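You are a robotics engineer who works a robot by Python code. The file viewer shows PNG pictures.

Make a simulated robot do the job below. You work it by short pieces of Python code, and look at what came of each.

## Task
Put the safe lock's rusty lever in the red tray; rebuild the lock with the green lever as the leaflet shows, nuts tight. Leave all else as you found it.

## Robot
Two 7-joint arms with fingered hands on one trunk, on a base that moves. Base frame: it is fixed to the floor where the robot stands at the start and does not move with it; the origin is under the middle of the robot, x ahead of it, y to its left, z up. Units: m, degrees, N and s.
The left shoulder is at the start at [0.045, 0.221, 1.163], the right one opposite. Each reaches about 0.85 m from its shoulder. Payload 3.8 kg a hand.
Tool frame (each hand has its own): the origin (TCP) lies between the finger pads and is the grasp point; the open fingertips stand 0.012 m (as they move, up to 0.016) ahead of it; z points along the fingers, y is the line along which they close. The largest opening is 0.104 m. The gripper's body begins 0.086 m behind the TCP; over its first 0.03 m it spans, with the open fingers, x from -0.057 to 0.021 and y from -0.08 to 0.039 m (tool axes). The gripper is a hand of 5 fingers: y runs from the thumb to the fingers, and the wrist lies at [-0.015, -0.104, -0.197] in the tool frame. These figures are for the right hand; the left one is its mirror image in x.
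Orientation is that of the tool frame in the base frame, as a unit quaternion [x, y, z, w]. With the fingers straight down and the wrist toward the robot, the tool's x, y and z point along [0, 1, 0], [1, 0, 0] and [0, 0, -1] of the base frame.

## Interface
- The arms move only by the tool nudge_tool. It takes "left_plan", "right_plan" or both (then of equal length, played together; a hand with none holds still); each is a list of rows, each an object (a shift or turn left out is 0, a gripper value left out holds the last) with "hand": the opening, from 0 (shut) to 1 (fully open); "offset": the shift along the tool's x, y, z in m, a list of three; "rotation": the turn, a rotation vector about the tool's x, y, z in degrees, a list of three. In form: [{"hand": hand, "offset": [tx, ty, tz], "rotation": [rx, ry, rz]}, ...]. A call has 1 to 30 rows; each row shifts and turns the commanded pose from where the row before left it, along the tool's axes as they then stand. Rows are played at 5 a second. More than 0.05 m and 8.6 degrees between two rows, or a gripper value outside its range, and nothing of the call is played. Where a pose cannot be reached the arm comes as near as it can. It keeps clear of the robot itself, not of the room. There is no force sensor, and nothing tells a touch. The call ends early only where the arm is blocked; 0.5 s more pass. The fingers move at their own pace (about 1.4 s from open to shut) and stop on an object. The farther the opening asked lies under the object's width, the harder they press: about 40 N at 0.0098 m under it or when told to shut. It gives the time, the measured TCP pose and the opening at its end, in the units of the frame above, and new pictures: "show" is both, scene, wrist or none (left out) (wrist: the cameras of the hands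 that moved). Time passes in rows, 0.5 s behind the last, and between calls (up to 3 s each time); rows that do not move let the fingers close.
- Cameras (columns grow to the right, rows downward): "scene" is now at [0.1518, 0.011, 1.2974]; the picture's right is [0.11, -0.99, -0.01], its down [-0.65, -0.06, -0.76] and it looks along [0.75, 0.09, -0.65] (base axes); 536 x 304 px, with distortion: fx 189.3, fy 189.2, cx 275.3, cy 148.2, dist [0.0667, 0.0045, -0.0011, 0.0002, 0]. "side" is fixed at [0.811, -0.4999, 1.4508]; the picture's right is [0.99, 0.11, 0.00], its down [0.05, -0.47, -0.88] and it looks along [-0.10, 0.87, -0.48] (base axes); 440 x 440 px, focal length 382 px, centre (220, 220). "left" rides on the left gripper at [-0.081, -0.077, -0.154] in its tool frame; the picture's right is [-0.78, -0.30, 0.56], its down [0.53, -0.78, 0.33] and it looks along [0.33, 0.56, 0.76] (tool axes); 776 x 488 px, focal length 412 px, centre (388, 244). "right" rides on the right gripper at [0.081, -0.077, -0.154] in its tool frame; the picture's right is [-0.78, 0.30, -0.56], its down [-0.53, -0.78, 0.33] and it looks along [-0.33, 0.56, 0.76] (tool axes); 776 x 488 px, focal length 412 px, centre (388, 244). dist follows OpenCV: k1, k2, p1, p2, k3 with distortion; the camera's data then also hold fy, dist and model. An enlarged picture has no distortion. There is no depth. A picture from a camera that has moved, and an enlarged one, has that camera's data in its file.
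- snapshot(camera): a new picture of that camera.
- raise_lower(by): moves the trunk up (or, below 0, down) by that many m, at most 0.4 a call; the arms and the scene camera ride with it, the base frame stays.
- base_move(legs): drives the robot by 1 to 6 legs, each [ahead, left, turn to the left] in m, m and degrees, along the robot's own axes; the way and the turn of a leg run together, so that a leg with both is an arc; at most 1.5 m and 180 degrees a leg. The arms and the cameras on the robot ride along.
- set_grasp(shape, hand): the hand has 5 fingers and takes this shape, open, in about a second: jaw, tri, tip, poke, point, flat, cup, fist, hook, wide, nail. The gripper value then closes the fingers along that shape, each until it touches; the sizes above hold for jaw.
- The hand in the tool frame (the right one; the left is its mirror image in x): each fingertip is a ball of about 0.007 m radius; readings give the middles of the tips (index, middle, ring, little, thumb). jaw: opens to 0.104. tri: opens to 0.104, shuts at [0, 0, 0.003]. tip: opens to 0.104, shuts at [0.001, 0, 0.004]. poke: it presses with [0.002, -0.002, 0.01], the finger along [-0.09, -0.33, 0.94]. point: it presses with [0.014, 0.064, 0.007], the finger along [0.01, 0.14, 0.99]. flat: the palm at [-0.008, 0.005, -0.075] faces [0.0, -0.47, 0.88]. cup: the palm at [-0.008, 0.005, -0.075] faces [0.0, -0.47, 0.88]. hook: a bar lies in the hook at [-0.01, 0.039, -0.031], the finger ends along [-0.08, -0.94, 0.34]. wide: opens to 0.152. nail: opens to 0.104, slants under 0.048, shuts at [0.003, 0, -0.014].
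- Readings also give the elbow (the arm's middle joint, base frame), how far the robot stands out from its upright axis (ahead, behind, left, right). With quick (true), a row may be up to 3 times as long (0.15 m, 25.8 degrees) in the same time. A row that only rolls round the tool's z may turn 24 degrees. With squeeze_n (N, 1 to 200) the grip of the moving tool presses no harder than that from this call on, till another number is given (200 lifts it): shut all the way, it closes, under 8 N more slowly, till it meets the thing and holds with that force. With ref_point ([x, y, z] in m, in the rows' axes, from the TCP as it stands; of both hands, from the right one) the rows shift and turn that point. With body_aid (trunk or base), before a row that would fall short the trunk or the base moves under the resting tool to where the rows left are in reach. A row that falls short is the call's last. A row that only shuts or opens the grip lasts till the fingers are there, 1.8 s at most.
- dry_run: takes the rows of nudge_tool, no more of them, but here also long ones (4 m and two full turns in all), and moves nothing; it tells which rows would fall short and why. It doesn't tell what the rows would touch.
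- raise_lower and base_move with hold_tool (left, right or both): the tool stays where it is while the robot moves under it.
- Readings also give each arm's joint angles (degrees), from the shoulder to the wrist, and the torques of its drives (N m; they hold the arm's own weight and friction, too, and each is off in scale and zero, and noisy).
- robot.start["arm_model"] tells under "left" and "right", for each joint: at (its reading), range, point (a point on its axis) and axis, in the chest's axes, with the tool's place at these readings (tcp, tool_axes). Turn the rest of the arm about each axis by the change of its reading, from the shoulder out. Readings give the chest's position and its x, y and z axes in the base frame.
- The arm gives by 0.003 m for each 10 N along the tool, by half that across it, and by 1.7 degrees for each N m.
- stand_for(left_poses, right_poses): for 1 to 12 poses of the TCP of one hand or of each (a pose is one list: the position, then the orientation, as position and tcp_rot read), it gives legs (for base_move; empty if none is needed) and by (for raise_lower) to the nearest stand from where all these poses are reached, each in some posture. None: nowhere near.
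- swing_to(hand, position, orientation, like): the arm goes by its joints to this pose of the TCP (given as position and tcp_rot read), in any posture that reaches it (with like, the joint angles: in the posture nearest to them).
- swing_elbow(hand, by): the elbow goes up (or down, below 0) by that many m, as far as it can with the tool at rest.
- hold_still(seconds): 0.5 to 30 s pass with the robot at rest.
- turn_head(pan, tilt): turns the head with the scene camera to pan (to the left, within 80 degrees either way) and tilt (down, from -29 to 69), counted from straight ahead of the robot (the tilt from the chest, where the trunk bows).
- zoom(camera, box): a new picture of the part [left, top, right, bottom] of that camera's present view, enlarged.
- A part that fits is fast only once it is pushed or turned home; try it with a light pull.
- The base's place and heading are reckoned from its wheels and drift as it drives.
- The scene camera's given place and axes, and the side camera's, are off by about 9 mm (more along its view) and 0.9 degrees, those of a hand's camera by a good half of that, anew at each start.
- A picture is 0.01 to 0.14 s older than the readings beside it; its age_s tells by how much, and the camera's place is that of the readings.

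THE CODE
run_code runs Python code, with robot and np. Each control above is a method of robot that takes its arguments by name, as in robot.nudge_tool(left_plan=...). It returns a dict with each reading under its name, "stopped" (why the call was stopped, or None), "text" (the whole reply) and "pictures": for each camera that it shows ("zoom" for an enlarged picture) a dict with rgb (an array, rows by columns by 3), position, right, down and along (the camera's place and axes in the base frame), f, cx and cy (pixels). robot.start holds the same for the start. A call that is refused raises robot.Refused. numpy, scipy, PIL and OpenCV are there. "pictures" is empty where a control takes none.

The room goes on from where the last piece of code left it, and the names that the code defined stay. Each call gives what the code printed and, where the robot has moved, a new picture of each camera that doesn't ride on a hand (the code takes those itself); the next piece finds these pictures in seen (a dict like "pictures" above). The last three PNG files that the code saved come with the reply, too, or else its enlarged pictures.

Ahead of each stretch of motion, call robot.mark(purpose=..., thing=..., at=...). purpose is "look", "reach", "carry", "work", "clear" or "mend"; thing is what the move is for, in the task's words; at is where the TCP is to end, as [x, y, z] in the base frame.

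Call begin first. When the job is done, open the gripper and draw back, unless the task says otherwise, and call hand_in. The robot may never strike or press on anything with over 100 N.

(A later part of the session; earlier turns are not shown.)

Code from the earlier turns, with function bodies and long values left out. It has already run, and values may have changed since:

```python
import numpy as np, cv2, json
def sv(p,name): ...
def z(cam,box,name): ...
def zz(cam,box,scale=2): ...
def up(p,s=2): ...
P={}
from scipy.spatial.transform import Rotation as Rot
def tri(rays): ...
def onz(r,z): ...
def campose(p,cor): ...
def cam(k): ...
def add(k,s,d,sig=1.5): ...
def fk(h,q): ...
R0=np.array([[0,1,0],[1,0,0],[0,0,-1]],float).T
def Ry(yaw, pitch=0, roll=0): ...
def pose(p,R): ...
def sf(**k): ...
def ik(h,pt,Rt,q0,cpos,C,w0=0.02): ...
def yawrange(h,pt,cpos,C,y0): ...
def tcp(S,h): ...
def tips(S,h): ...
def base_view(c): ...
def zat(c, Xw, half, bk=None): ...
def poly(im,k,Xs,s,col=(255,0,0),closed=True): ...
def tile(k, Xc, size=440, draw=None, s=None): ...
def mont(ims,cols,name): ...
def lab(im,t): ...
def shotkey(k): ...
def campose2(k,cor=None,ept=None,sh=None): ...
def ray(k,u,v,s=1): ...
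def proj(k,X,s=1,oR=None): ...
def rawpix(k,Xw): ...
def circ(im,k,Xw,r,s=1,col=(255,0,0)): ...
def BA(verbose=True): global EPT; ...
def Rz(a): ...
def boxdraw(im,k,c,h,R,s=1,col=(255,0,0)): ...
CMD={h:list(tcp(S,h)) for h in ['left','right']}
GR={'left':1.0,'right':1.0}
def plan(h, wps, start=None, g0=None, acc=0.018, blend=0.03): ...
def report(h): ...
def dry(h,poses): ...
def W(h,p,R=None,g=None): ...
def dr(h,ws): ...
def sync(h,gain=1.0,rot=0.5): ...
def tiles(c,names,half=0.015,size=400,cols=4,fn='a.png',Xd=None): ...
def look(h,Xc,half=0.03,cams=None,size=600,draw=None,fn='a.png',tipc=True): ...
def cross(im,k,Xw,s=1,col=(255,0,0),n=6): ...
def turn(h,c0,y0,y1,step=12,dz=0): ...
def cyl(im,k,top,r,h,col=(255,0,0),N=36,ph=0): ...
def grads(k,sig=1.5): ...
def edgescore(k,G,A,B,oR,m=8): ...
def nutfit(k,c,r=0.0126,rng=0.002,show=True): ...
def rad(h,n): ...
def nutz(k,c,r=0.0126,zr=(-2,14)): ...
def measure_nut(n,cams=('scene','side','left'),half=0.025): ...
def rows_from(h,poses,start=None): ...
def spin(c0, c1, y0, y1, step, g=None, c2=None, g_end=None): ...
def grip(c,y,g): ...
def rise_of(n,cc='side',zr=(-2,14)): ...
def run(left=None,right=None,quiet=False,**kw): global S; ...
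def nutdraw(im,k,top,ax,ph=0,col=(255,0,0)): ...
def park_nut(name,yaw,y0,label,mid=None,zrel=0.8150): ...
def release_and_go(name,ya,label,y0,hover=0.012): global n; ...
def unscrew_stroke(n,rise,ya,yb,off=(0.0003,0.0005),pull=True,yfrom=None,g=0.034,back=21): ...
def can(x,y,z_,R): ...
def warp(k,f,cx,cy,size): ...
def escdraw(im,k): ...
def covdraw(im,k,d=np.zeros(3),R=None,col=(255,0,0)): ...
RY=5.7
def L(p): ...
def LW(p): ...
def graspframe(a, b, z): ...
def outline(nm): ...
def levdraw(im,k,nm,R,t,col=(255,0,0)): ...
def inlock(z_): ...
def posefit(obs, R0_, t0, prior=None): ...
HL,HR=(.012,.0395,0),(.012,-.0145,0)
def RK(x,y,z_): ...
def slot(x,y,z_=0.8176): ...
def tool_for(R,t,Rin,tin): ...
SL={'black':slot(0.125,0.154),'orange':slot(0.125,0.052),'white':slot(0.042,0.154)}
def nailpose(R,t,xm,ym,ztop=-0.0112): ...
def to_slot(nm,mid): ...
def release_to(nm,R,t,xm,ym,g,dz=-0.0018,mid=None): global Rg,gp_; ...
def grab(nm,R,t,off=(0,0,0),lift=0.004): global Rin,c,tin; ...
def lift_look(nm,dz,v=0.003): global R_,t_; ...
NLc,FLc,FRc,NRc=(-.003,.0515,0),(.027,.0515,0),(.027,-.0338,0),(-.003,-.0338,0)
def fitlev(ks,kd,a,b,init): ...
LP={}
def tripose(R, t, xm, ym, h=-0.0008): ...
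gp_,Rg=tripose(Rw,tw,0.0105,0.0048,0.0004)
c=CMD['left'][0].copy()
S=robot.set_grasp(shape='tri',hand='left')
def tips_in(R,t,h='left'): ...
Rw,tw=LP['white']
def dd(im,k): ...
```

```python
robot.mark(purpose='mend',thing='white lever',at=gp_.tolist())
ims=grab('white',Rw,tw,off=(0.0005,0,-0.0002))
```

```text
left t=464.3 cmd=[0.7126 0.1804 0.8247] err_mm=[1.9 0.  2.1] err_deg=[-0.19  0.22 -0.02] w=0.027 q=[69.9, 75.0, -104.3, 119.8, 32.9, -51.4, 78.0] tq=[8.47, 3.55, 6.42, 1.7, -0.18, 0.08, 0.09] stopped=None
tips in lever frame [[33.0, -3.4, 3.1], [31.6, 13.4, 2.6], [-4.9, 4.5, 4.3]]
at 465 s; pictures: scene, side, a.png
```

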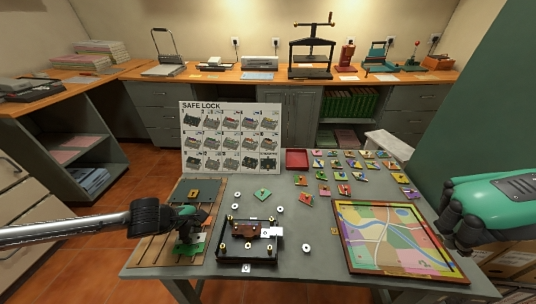

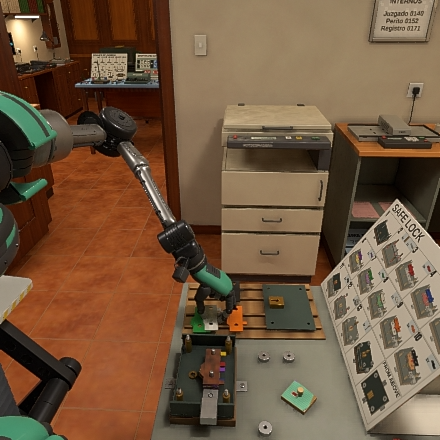

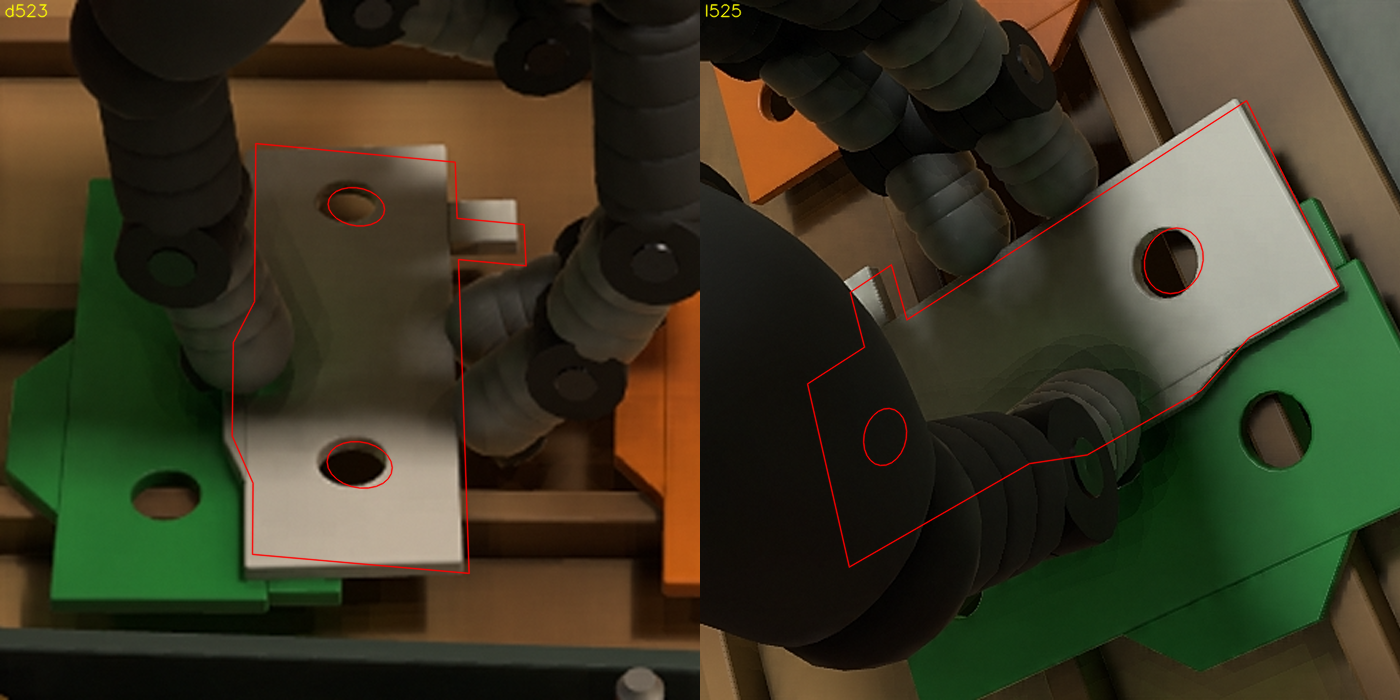

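```python
c0=CMD['left'][0].copy()
yw=np.degrees(np.arctan2(Rw[1,0],Rw[0,0])); print(yw)
Rg2=Ry(yw-1.0,-4.5,0)
print(np.round(Rg2,3))
ex=np.array([np.cos(np.radians(yw)),np.sin(np.radians(yw)),0])
ps=[W('left',c0+ex*0.003+[0,0,.001],Rg,0.031),W('left',c0+ex*0.003+[0,0,.005],Rg,0.031),W('left',c0+ex*0.001+[0,0,.005],Rg2,0.039),W('left',c0-ex*0.0005+[0,0,.003],Rg2,0.039)]
run(left=ps)
tips_in(Rw,tw); print(np.round(tips(S,'left')[[0,1,4]],4))
ims=look('left',Rw@np.array([.01,.008,0])+tw,0.05,cams=['side','left'],size=800,draw=dd,fn='a.png')
```

```text
7.965364470950246
[[-0.121  0.99  -0.078]
 [ 0.993  0.121 -0.01 ]
 [ 0.    -0.078 -0.997]]
left t=467.8 cmd=[0.7121 0.1803 0.8277] err_mm=[ 0.5 -0.3  1.6] err_deg=[-0.14  0.28  0.26] w=0.0391 q=[68.2, 76.3, -104.3, 122.3, 25.3, -51.4, 82.1] tq=[9.23, 3.11, 7.7, 1.73, -0.51, 0.18, 0.15] stopped=None
tips in lever frame [[36.6, -4.7, 6.5], [37.1, 12.1, 7.5], [-16.6, 4.6, 4.8]]
[[0.7391 0.1746 0.8235]
 [0.7373 0.1913 0.8242]
 [0.6854 0.1764 0.8295]]
at 468 s; pictures: scene, side, a.png
```

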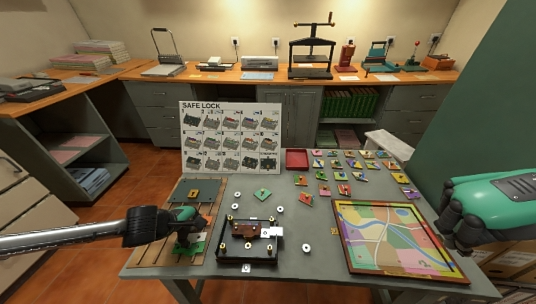

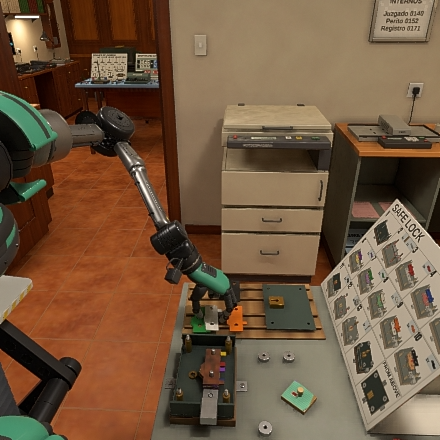

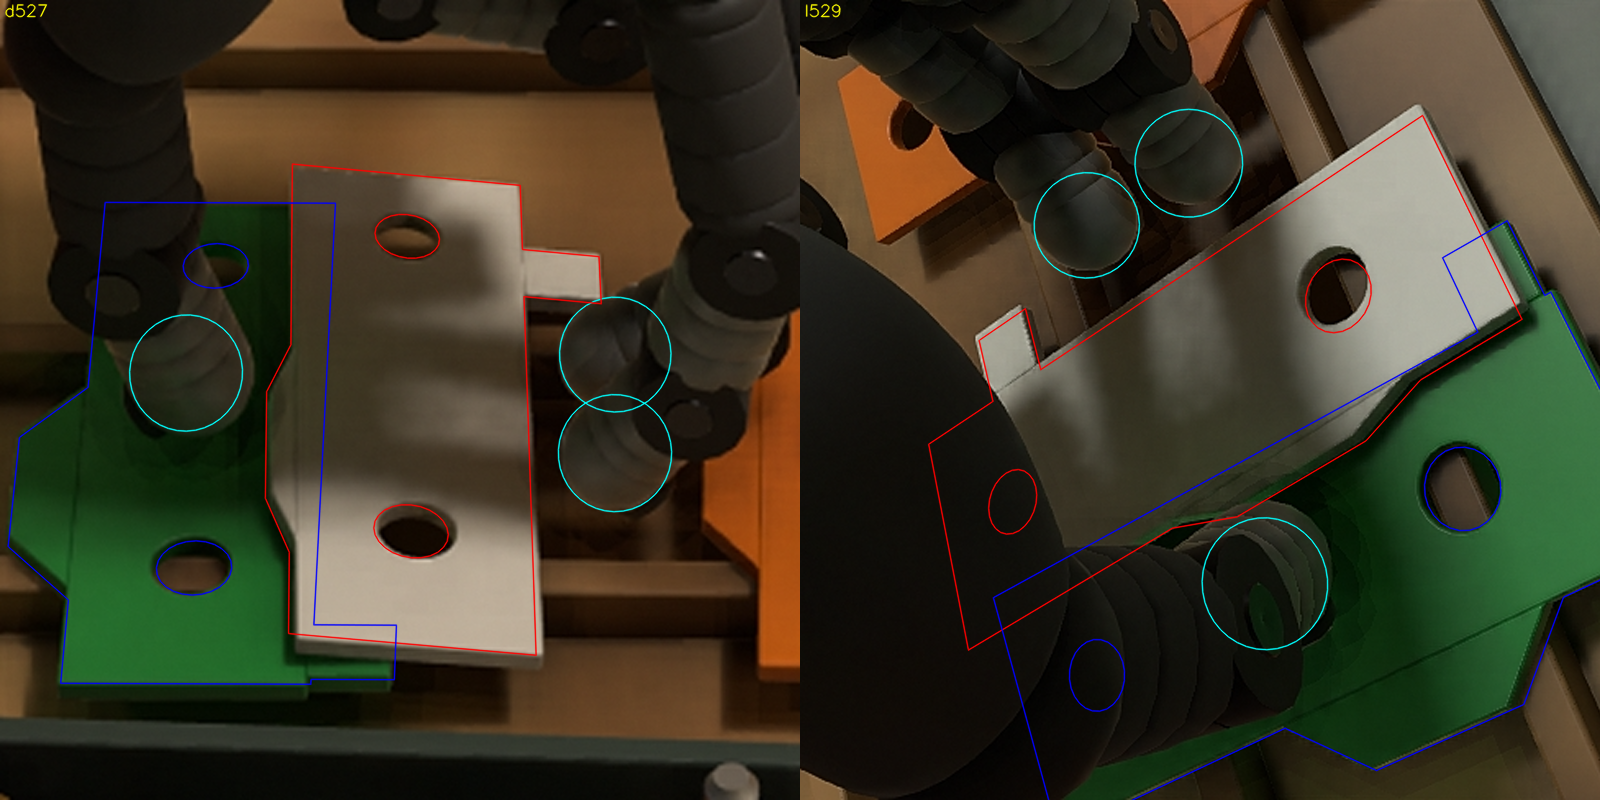

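```python
c=CMD['left'][0]+[0,0,-0.0052]
run(left=plan('left',[(c,Rg2,None,0.004)]))
tips_in(Rw,tw); print(np.round(tips(S,'left')[[0,1,4]],4))
ims=look('left',Rw@np.array([.01,.008,0])+tw,0.04,cams=['side','left'],size=800,draw=dd,fn='a.png')
```

```text
left t=470.8 cmd=[0.7121 0.1803 0.8225] err_mm=[ 1.9 -0.6  3.1] err_deg=[-0.22  0.36  0.26] w=0.04 q=[67.9, 75.8, -104.2, 121.5, 25.3, -51.0, 82.2] tq=[6.69, 3.38, 4.96, 1.11, -0.13, 0.02, 0.08] stopped=None
tips in lever frame [[38.5, -5.1, 3.0], [39.0, 11.6, 4.0], [-14.6, 5.9, 0.6]]
[[0.7405 0.1743 0.8197]
 [0.7387 0.191  0.8204]
 [0.6866 0.1778 0.825 ]]
at 471 s; pictures: scene, side, a.png
```

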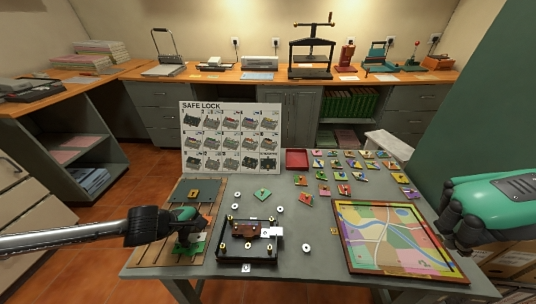

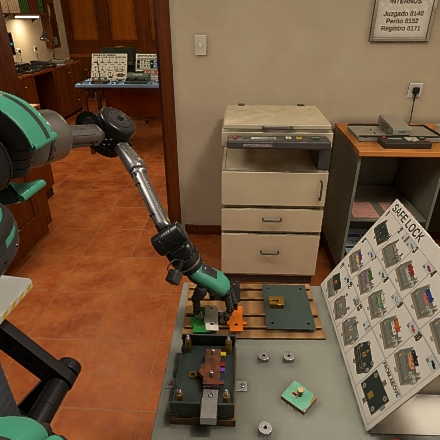

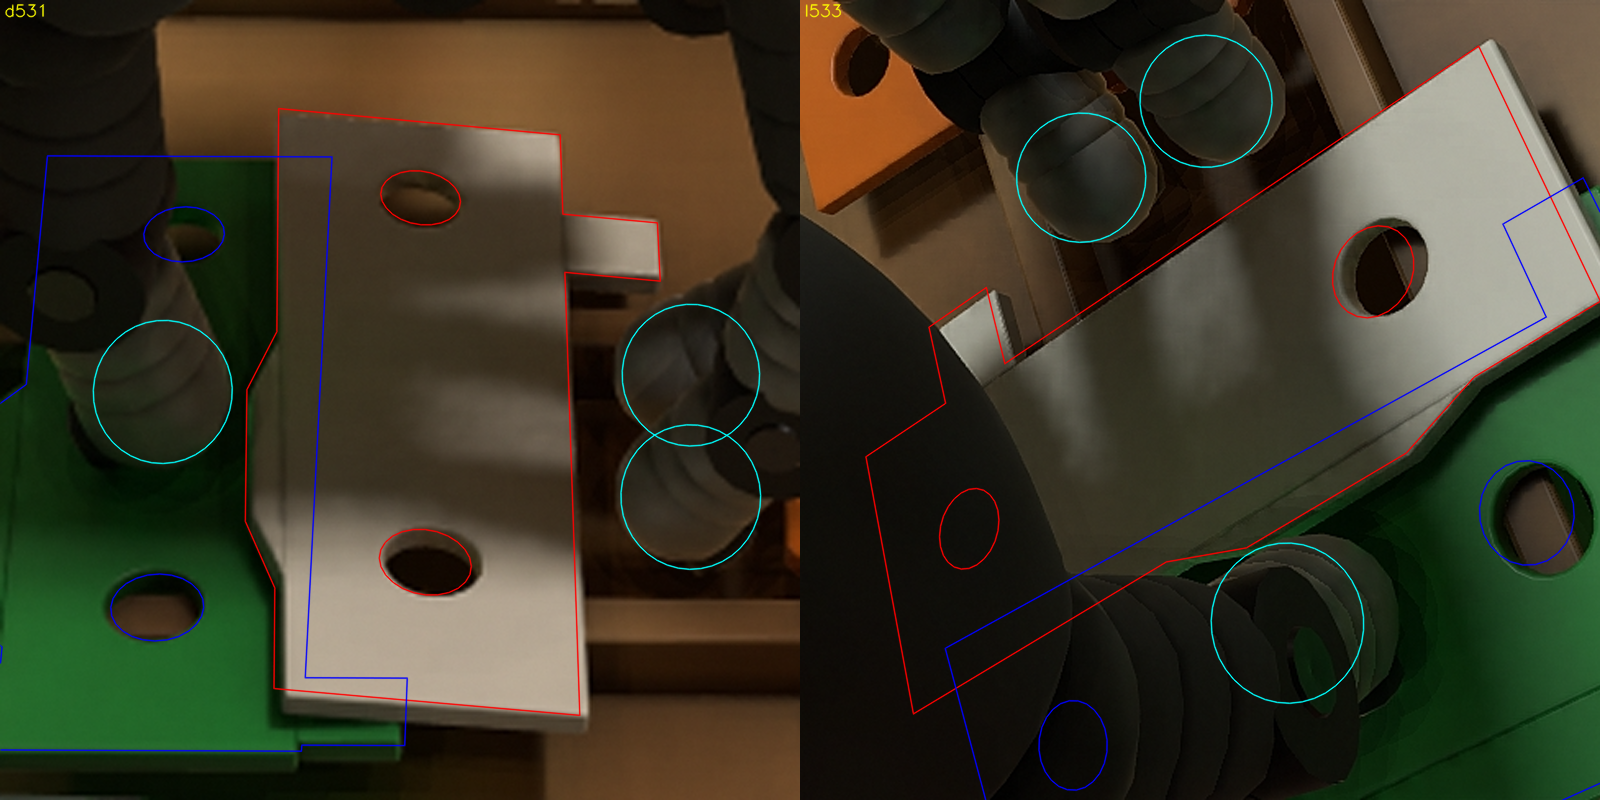

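```python
Rg=Ry(yw-0.5,-6.5,0)
c=CMD['left'][0]+[-0.0015,0,0.0002]
run(left=[W('left',c,Rg,None),W('left',c,Rg,None),W('left',c,Rg,0.0)],squeeze_n=5)
tips_in(Rw,tw); print(np.round(tips(S,'left')[[0,1,4]],4))
ims=look('left',Rw@np.array([.01,.008,0])+tw,0.045,cams=['side','left'],size=800,draw=dd,fn='a.png',tipc=False)
```

```text
left t=474.8 cmd=[0.7106 0.1803 0.8227] err_mm=[-0.7 -1.   2.2] err_deg=[-0.22 -0.01  0.19] w=0.0293 q=[68.4, 75.4, -104.0, 121.1, 28.5, -51.6, 80.5] tq=[7.13, 3.23, 5.91, 0.3, -0.66, 0.13, 0.2] stopped=None
tips in lever frame [[28.7, -4.9, 0.6], [28.4, 13.0, 2.1], [-16.1, 5.1, 0.8]]
[[0.7305 0.1731 0.8188]
 [0.7279 0.1908 0.8201]
 [0.6852 0.1769 0.8254]]
at 475 s; pictures: scene, side, a.png
```

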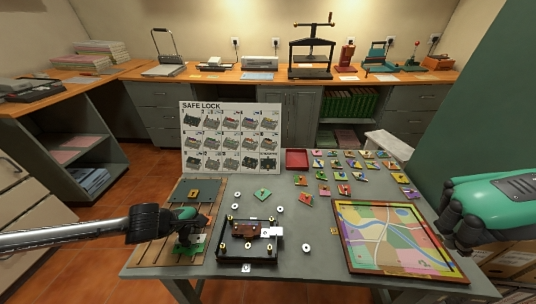

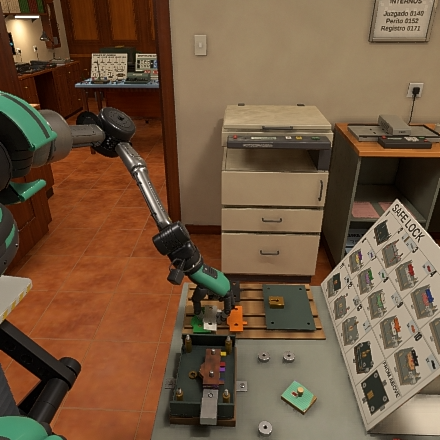

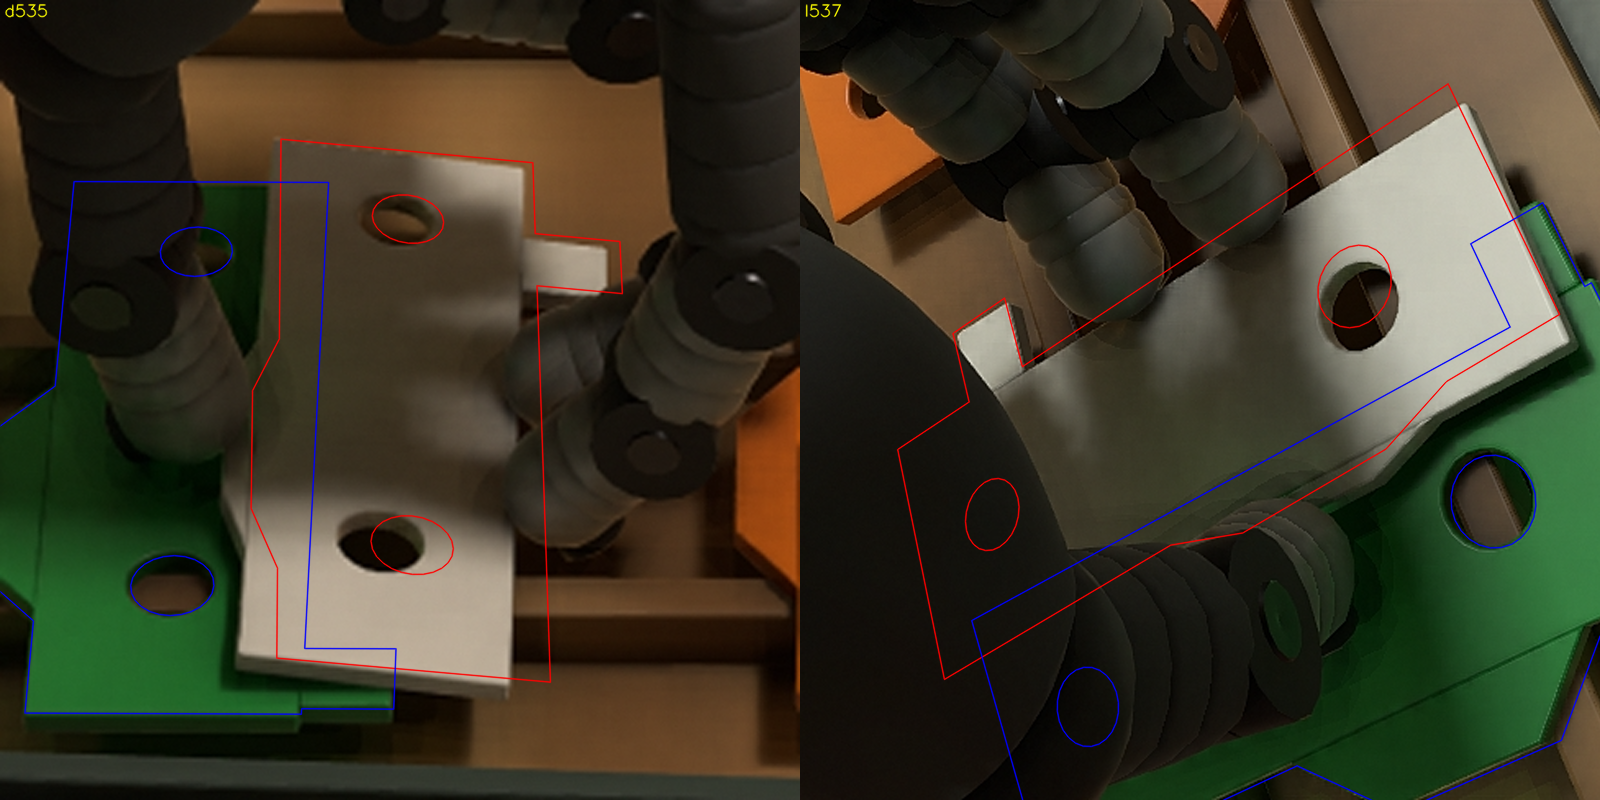

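```python
pt,Rt=tcp(S,'left')
Rw2=Rz(-3)@Rw; tw2=tw+np.array([-0.003,0,0])
Rin=Rt.T@Rw2; tin=Rt.T@(tw2-pt)
lift_look('white',0.011)
```

```text
left t=478.4 cmd=[0.7106 0.1803 0.8337] err_mm=[ 1.5  1.8 -0.5] err_deg=[-0.12 -0.09  0.26] w=0.0193 q=[68.8, 76.6, -103.5, 122.3, 29.0, -52.2, 79.8] tq=[9.11, 3.45, 7.83, 1.86, -0.57, 0.22, 0.15] stopped=None
tips in lever frame [[26.2, -3.2, 2.3], [26.0, 13.6, 2.1], [-0.4, 3.9, 1.7]]
at 479 s; pictures: scene, side, a.png
```

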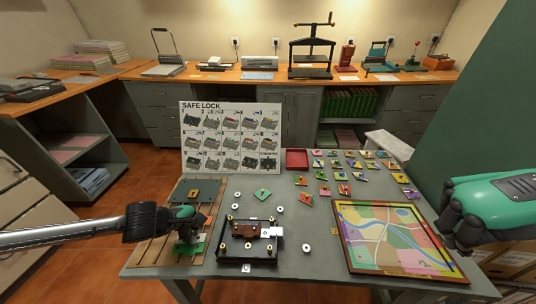

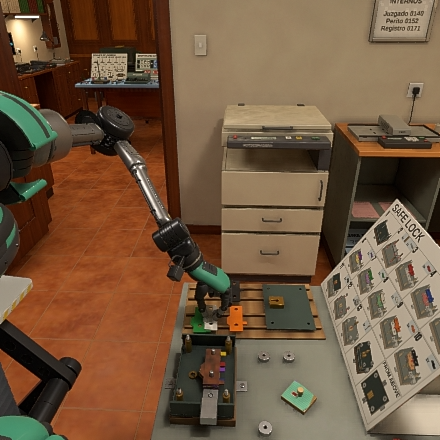

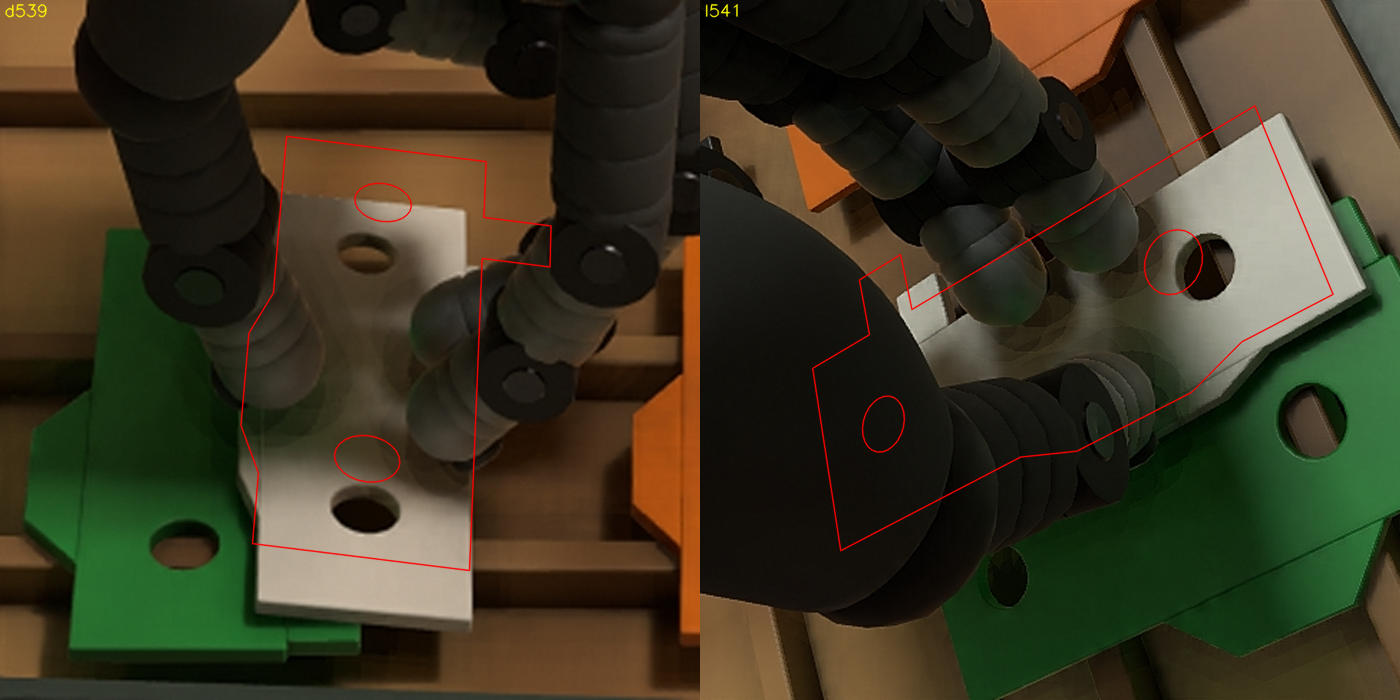

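```python
ks=[k for k in P if k[0]=='d' and k[1:].isdigit() and 395<=int(k[1:])<=512 and P[k]['rgb'].shape[0]>=500 and P[k]['rgb'].shape[0]==P[k]['rgb'].shape[1]]
print(ks)
ims=[lab(cv2.resize(np.asarray(P[k]['rgb']).astype(np.uint8),(400,400)),k) for k in ks[-20:]]
mont(ims,5,'a.png')
```

```text
['d396', 'd400', 'd404', 'd408', 'd412', 'd413', 'd421', 'd425', 'd429', 'd430', 'd435', 'd439', 'd445', 'd447', 'd453', 'd455', 'd459', 'd463', 'd469', 'd471', 'd475', 'd479', 'd483', 'd487', 'd491', 'd495', 'd499', 'd505', 'd509', 'd511']
at 479 s; pictures: a.png
```

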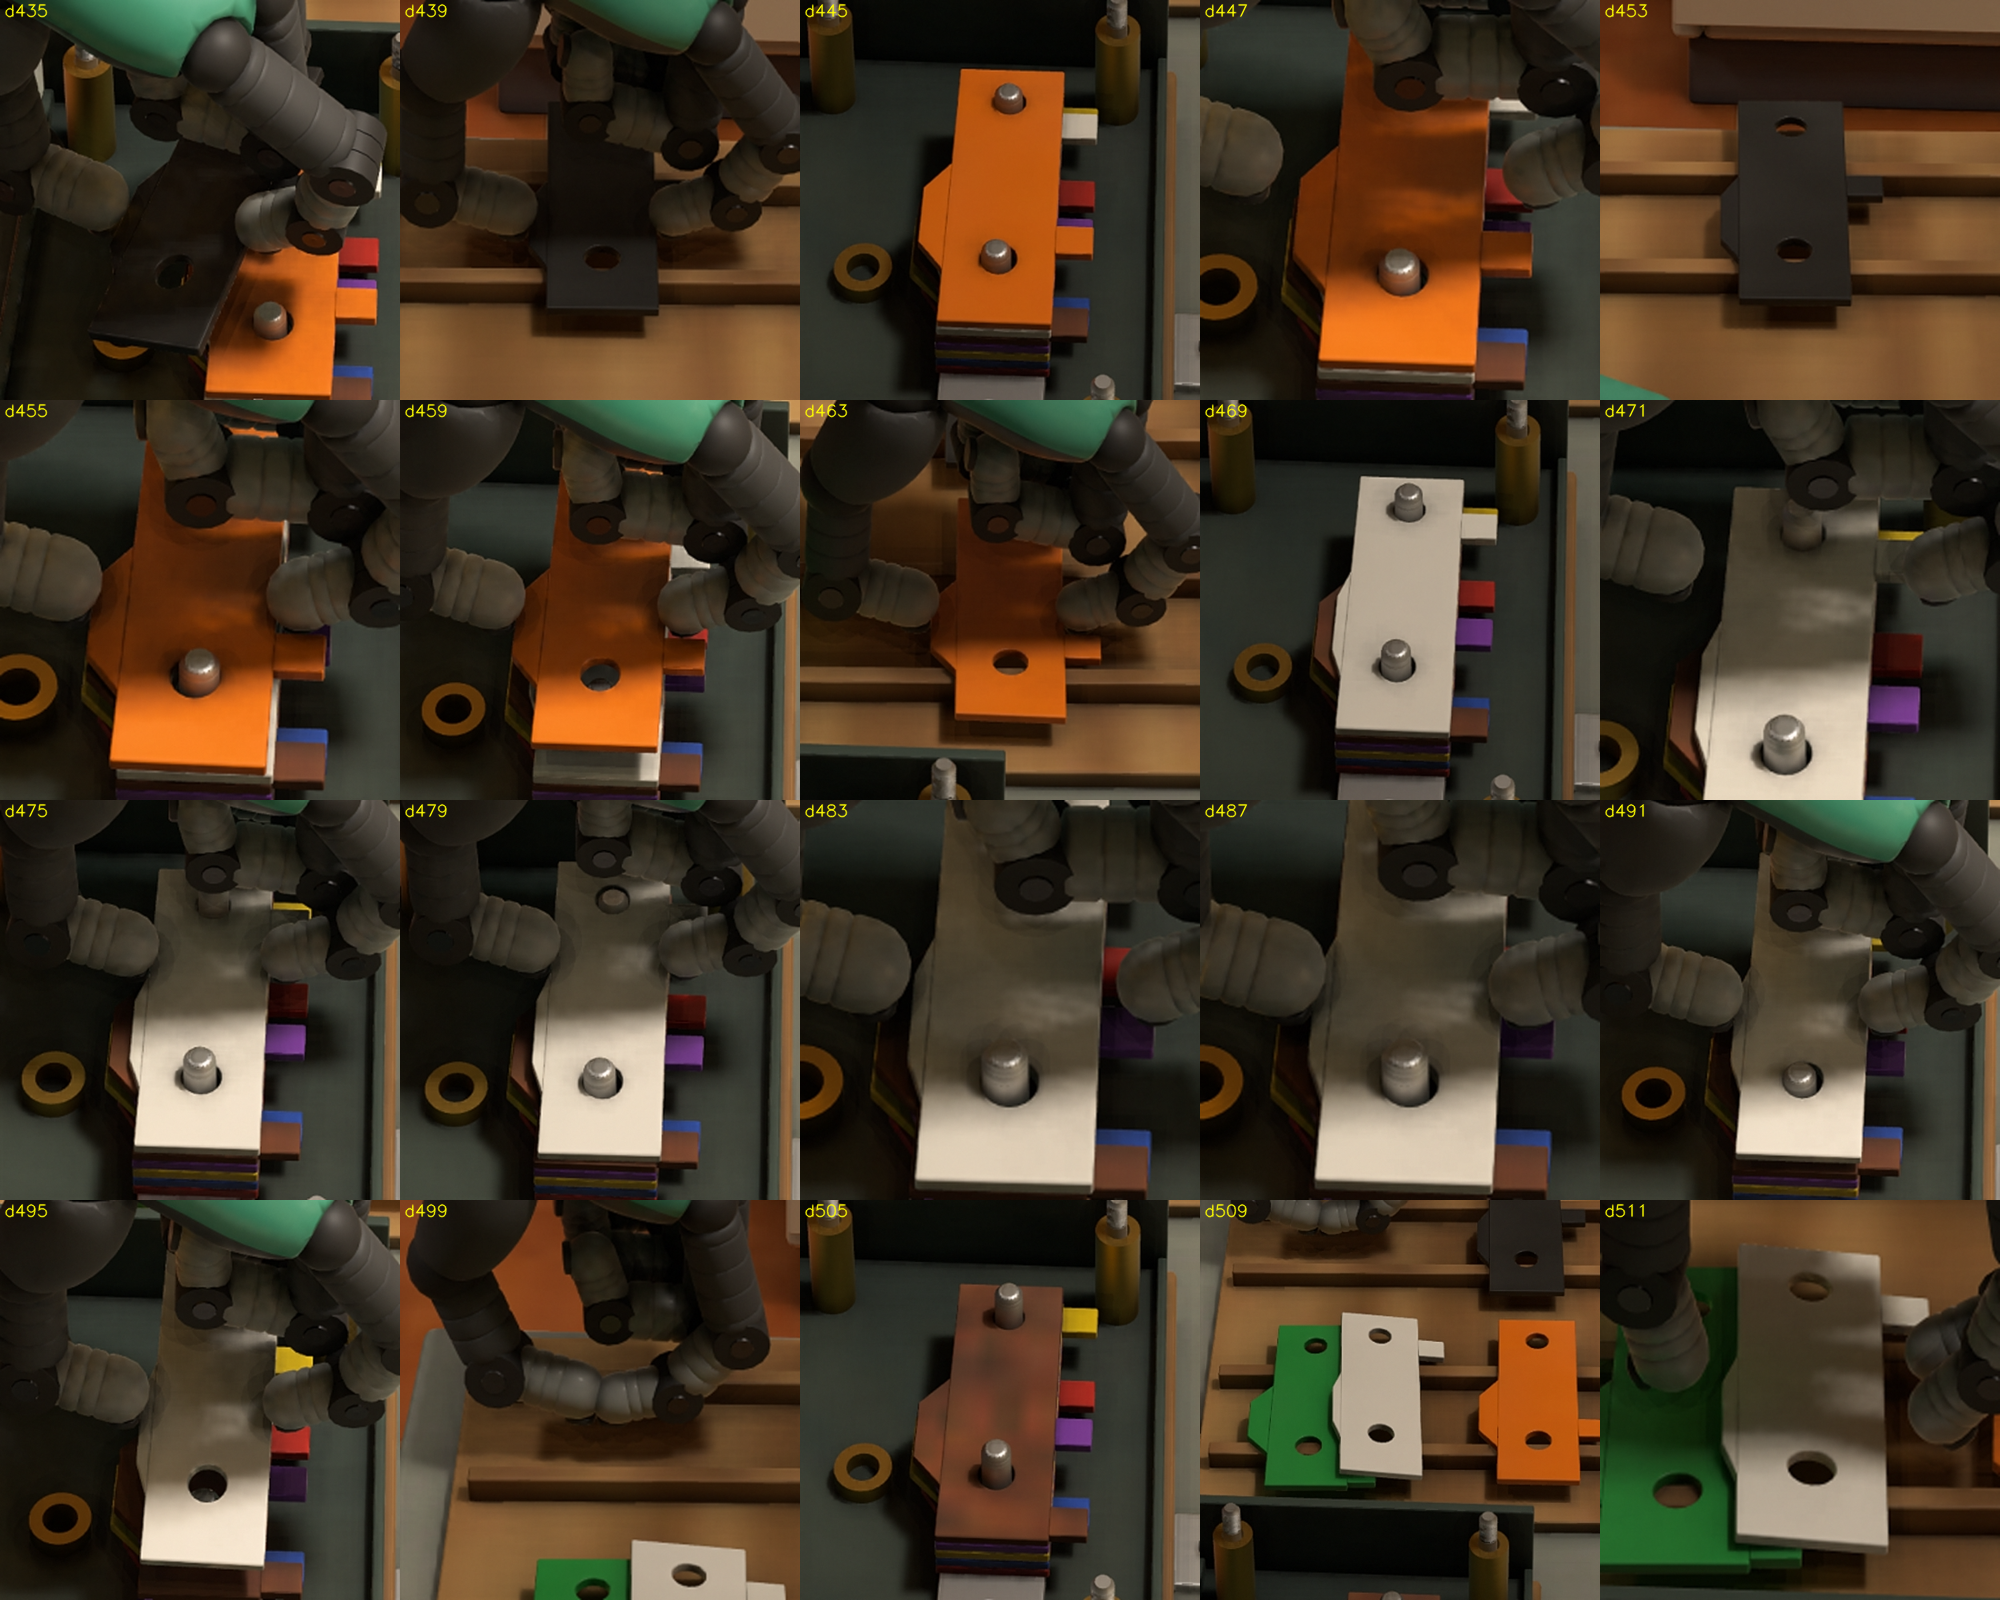

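```python
robot.mark(purpose='mend',thing='white lever',at=[0.709,0.181,0.809])
c=CMD['left'][0]+[0,0,0.014]
Rg=Ry(6.0,-5.5,0)
run(left=plan('left',[(c,Rg,0.035,0.01)]))
S=robot.set_grasp(shape='nail',hand='left'); GR['left']=1.0
ims=look('left',Rw2@np.array([.01,.008,0])+tw2,0.055,cams=['side','left'],size=800,fn='a.png',tipc=False)
```

```text
left t=479.7 cmd=[0.7106 0.1803 0.8477] err_mm=[1.  0.5 0.5] err_deg=[-0.05  0.18  0.01] w=0.0316 q=[69.8, 78.6, -102.6, 124.4, 30.2, -52.0, 76.9] tq=[9.1, 3.33, 7.89, 1.64, -0.52, 0.21, 0.18] stopped=None
at 481 s; pictures: scene, side, a.png
```

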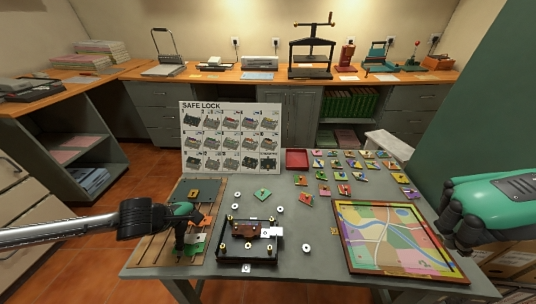

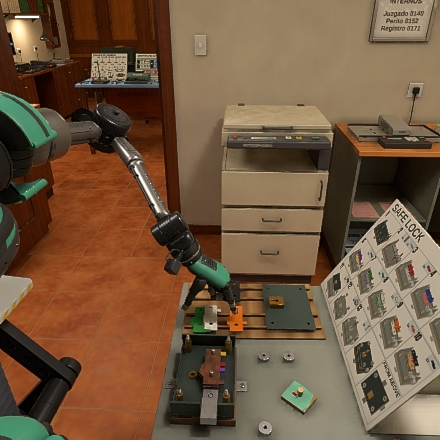

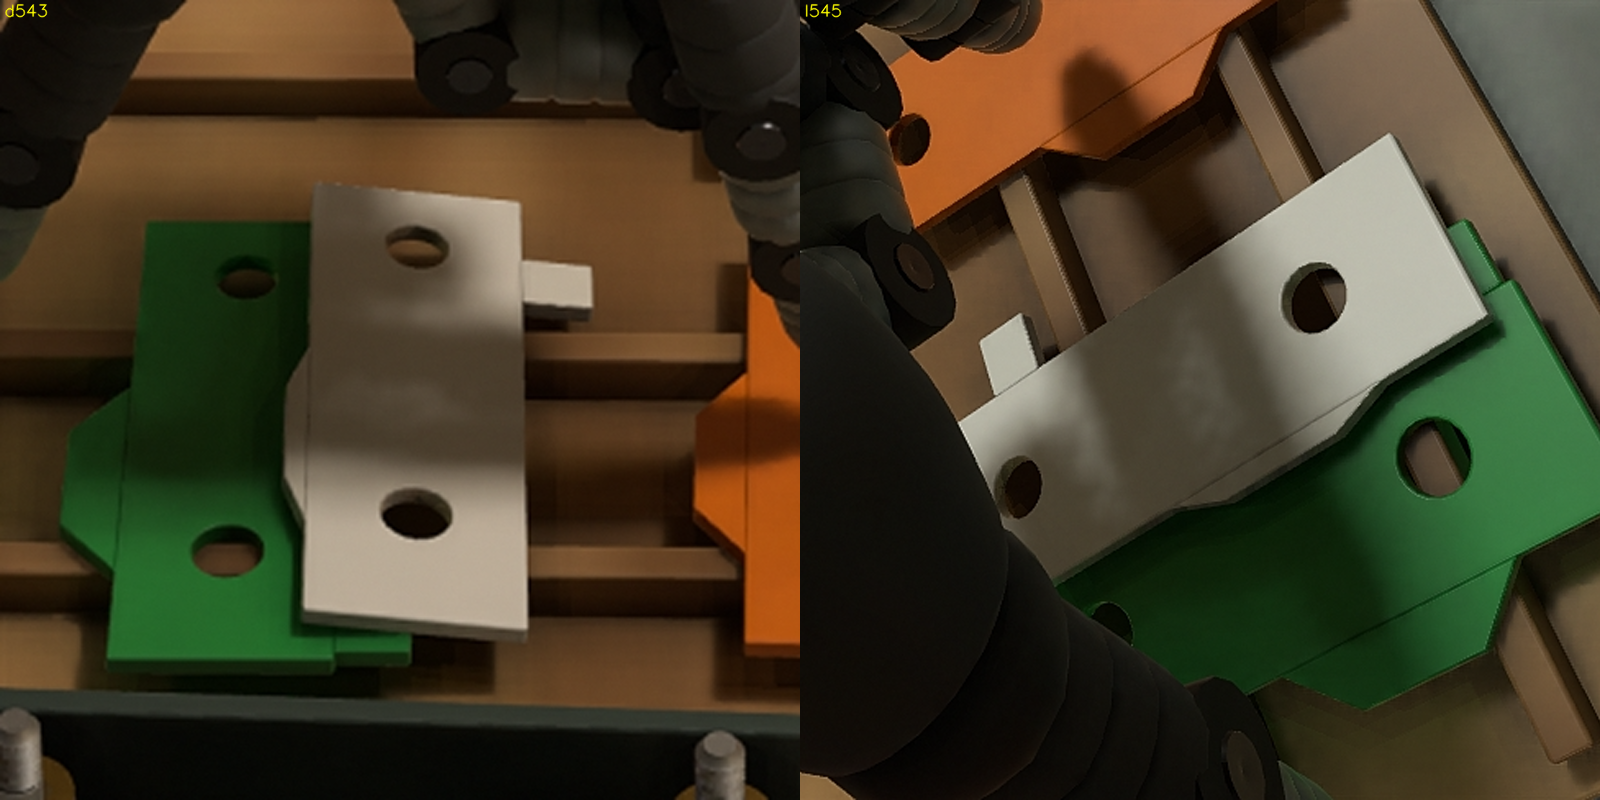

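```python
Rw,tw=fitlev('l545','d543',[None,None,(590,133),(689,317),(219,487),(514,297)],[(315,182),(521,203),(527,630),(303,609),(417,247),(416,513)],(Rw,tw))
print(np.round(Rw,3),tw); LP['white']=(Rw,tw)
yw=np.degrees(np.arctan2(Rw[1,0],Rw[0,0])); print(yw,np.degrees(np.arcsin(Rw[2,0])))
for x_ in (-.006,.027): print(Rw@np.array([x_,.005,0])+tw)
Rg=Ry(yw,-6.0,0)
mid_=Rw@np.array([.0105,.0055,0])+tw
# thumb tip centre 0.825 at y=-0.023 (tool); tips at tool z=-0.0145
zc=0.825-0.023*np.sin(np.radians(6))
gp_=np.array([mid_[0],mid_[1],zc])-Rg@np.array([-0.0007,-0.0003,-0.0145]); print(gp_)
c=CMD['left'][0]
run(left=plan('left',[(gp_+[0,0,.035],Rg,0.06,0.006),(gp_+[0,0,.018],Rg,0.042,0.008),(gp_+[0,0,.007],Rg,0.042,0.006)]))
tips_in(Rw,tw); print(np.round(tips(S,'left')[[0,4]],4), S['left_fingertips'])
ims=look('left',Rw@np.array([.01,.008,0])+tw,0.055,cams=['side','left'],size=800,draw=dd,fn='a.png',tipc=True)
```

```text
res [-0. -1. -1.  1. -0.  1.  3.  0. -1. -1.  1. -1.  2. -1. -0. -2.  1.  1.  0.  2.]
[[ 0.981 -0.128  0.144]
 [ 0.125  0.992  0.032]
 [-0.147 -0.014  0.989]] [0.7002 0.1745 0.8225]
7.265369136257473 -8.435602682192146
[0.6937 0.1787 0.8233]
[0.7261 0.1828 0.8185]
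[0.7085 0.1818 0.8081]
left t=484.6 cmd=[0.7085 0.1818 0.8151] err_mm=[-0.  -0.4 -0.4] err_deg=[-0.12  0.17 -0.03] w=0.0409 q=[66.1, 75.2, -103.5, 120.2, 26.0, -50.4, 81.4] tq=[9.39, 4.03, 7.71, 2.3, -0.64, 0.16, 0.19] stopped=None
tips in lever frame [[37.4, 4.9, 6.5], [-18.2, 4.7, 6.1]]
[[0.7373 0.1843 0.8233]
 [0.6826 0.1771 0.8311]] [[-0.0008, 0.0278, -0.0117], [0.0092, -0.0031, -0.051], [0.0257, -0.0066, -0.0575], [0.0354, -0.0082, -0.0644], [-0.001, -0.0278, -0.0135]]
at 485 s; pictures: scene, side, a.png
```

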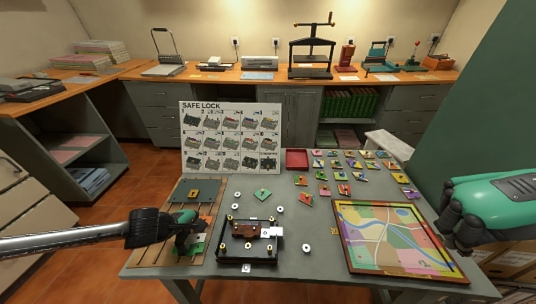

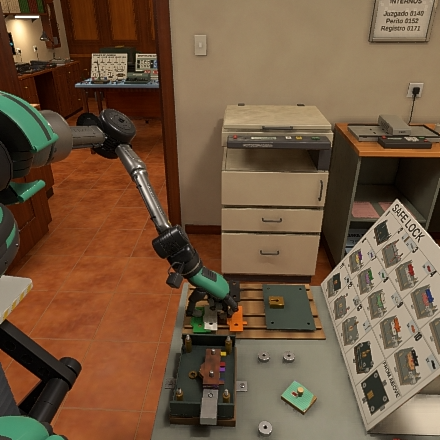

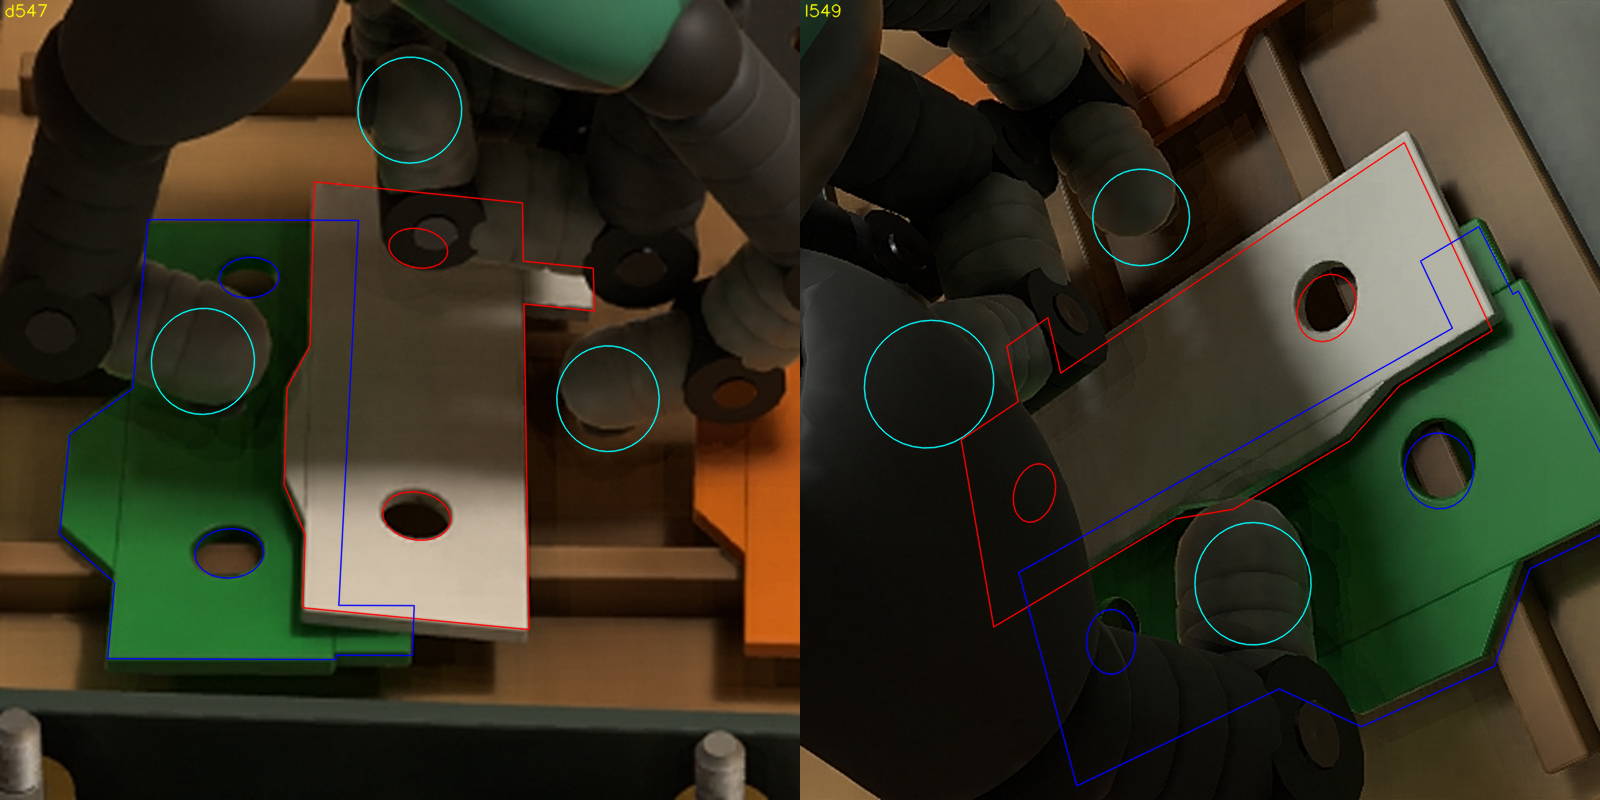

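```python
Rg=Ry(yw,-5.0,0)
c=CMD['left'][0]+[-0.0012,0.0018,-0.0066]
run(left=plan('left',[(c,Rg,None,0.004)])+[W('left',c,Rg,None),W('left',c,Rg,0.0)],squeeze_n=5)
tips_in(Rw,tw); print(np.round(tips(S,'left')[[0,4]],4), S['left_fingertips'])
pt,Rt=tcp(S,'left'); Rin=Rt.T@Rw; tin=Rt.T@(tw-pt)
ims=look('left',Rw@np.array([.01,.008,0])+tw,0.045,cams=['side','left'],size=800,draw=dd,fn='a.png',tipc=False)
```

```text
left t=489.2 cmd=[0.7073 0.1836 0.8085] err_mm=[0.1 0.8 0.7] err_deg=[-0.11  0.27 -0.12] w=0.0274 q=[64.9, 75.3, -103.7, 119.9, 23.2, -49.5, 83.2] tq=[8.75, 3.92, 6.96, 2.3, -0.38, 0.18, 0.14] stopped=None
tips in lever frame [[29.4, 6.7, 2.1], [-13.4, 6.9, 1.4]]
[[0.7285 0.1849 0.8202]
 [0.6865 0.1797 0.8257]] [[-0.0021, 0.0199, -0.0129], [0.0083, -0.0025, -0.0533], [0.0252, -0.0068, -0.0603], [0.0367, -0.0072, -0.0663], [-0.0021, -0.0228, -0.0145]]
at 490 s; pictures: scene, side, a.png
```

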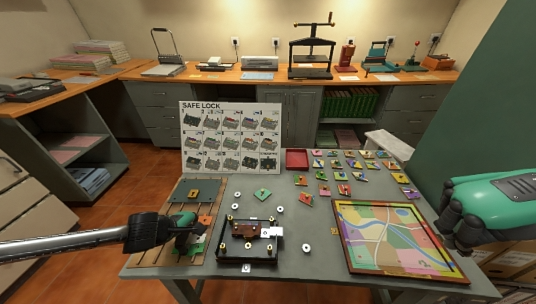

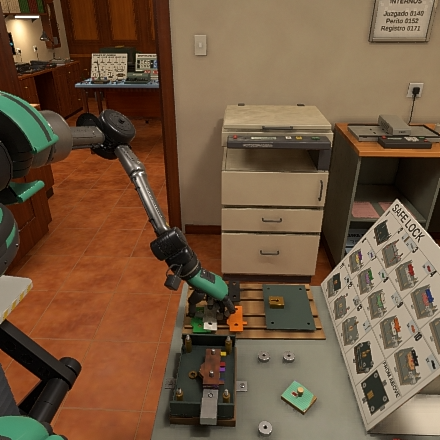

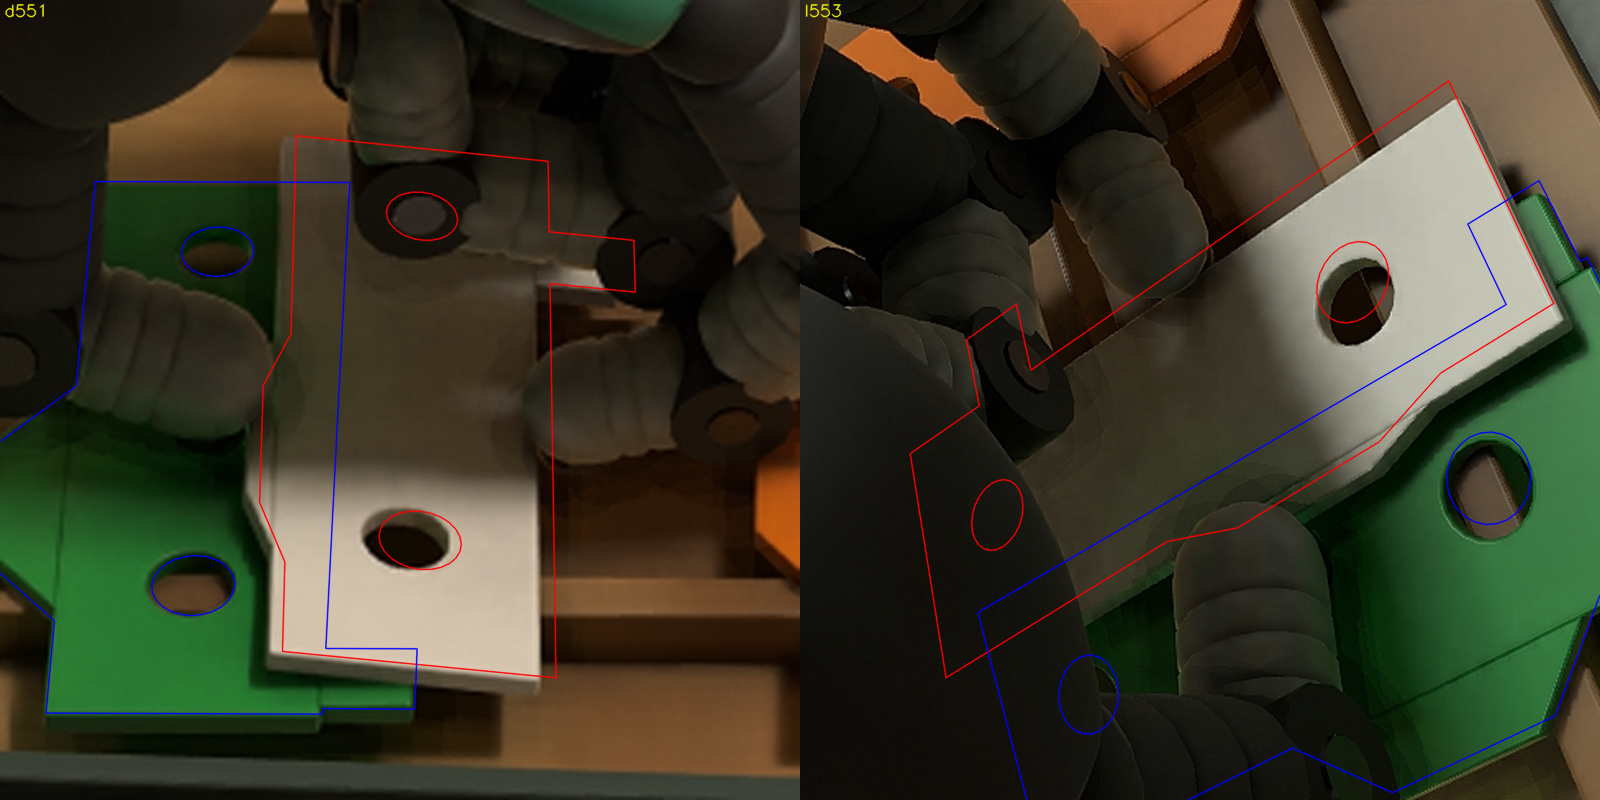

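```python
pt,Rt=tcp(S,'left'); tw2=tw+[-0.0016,0,0]; Rin=Rt.T@Rw; tin=Rt.T@(tw2-pt)
lift_look('white',0.010,v=0.004)
```

```text
left t=492.6 cmd=[0.7073 0.1836 0.8185] err_mm=[ 1.3 -0.2 -0.3] err_deg=[-0.11  0.27 -0.12] w=0.0266 q=[65.6, 76.2, -103.1, 121.2, 24.5, -50.4, 82.2] tq=[9.17, 4.21, 7.82, 2.62, -0.68, 0.14, 0.17] stopped=None
tips in lever frame [[32.0, 6.1, 2.0], [-10.9, 6.6, 2.8]]
at 493 s; pictures: scene, side, a.png
```

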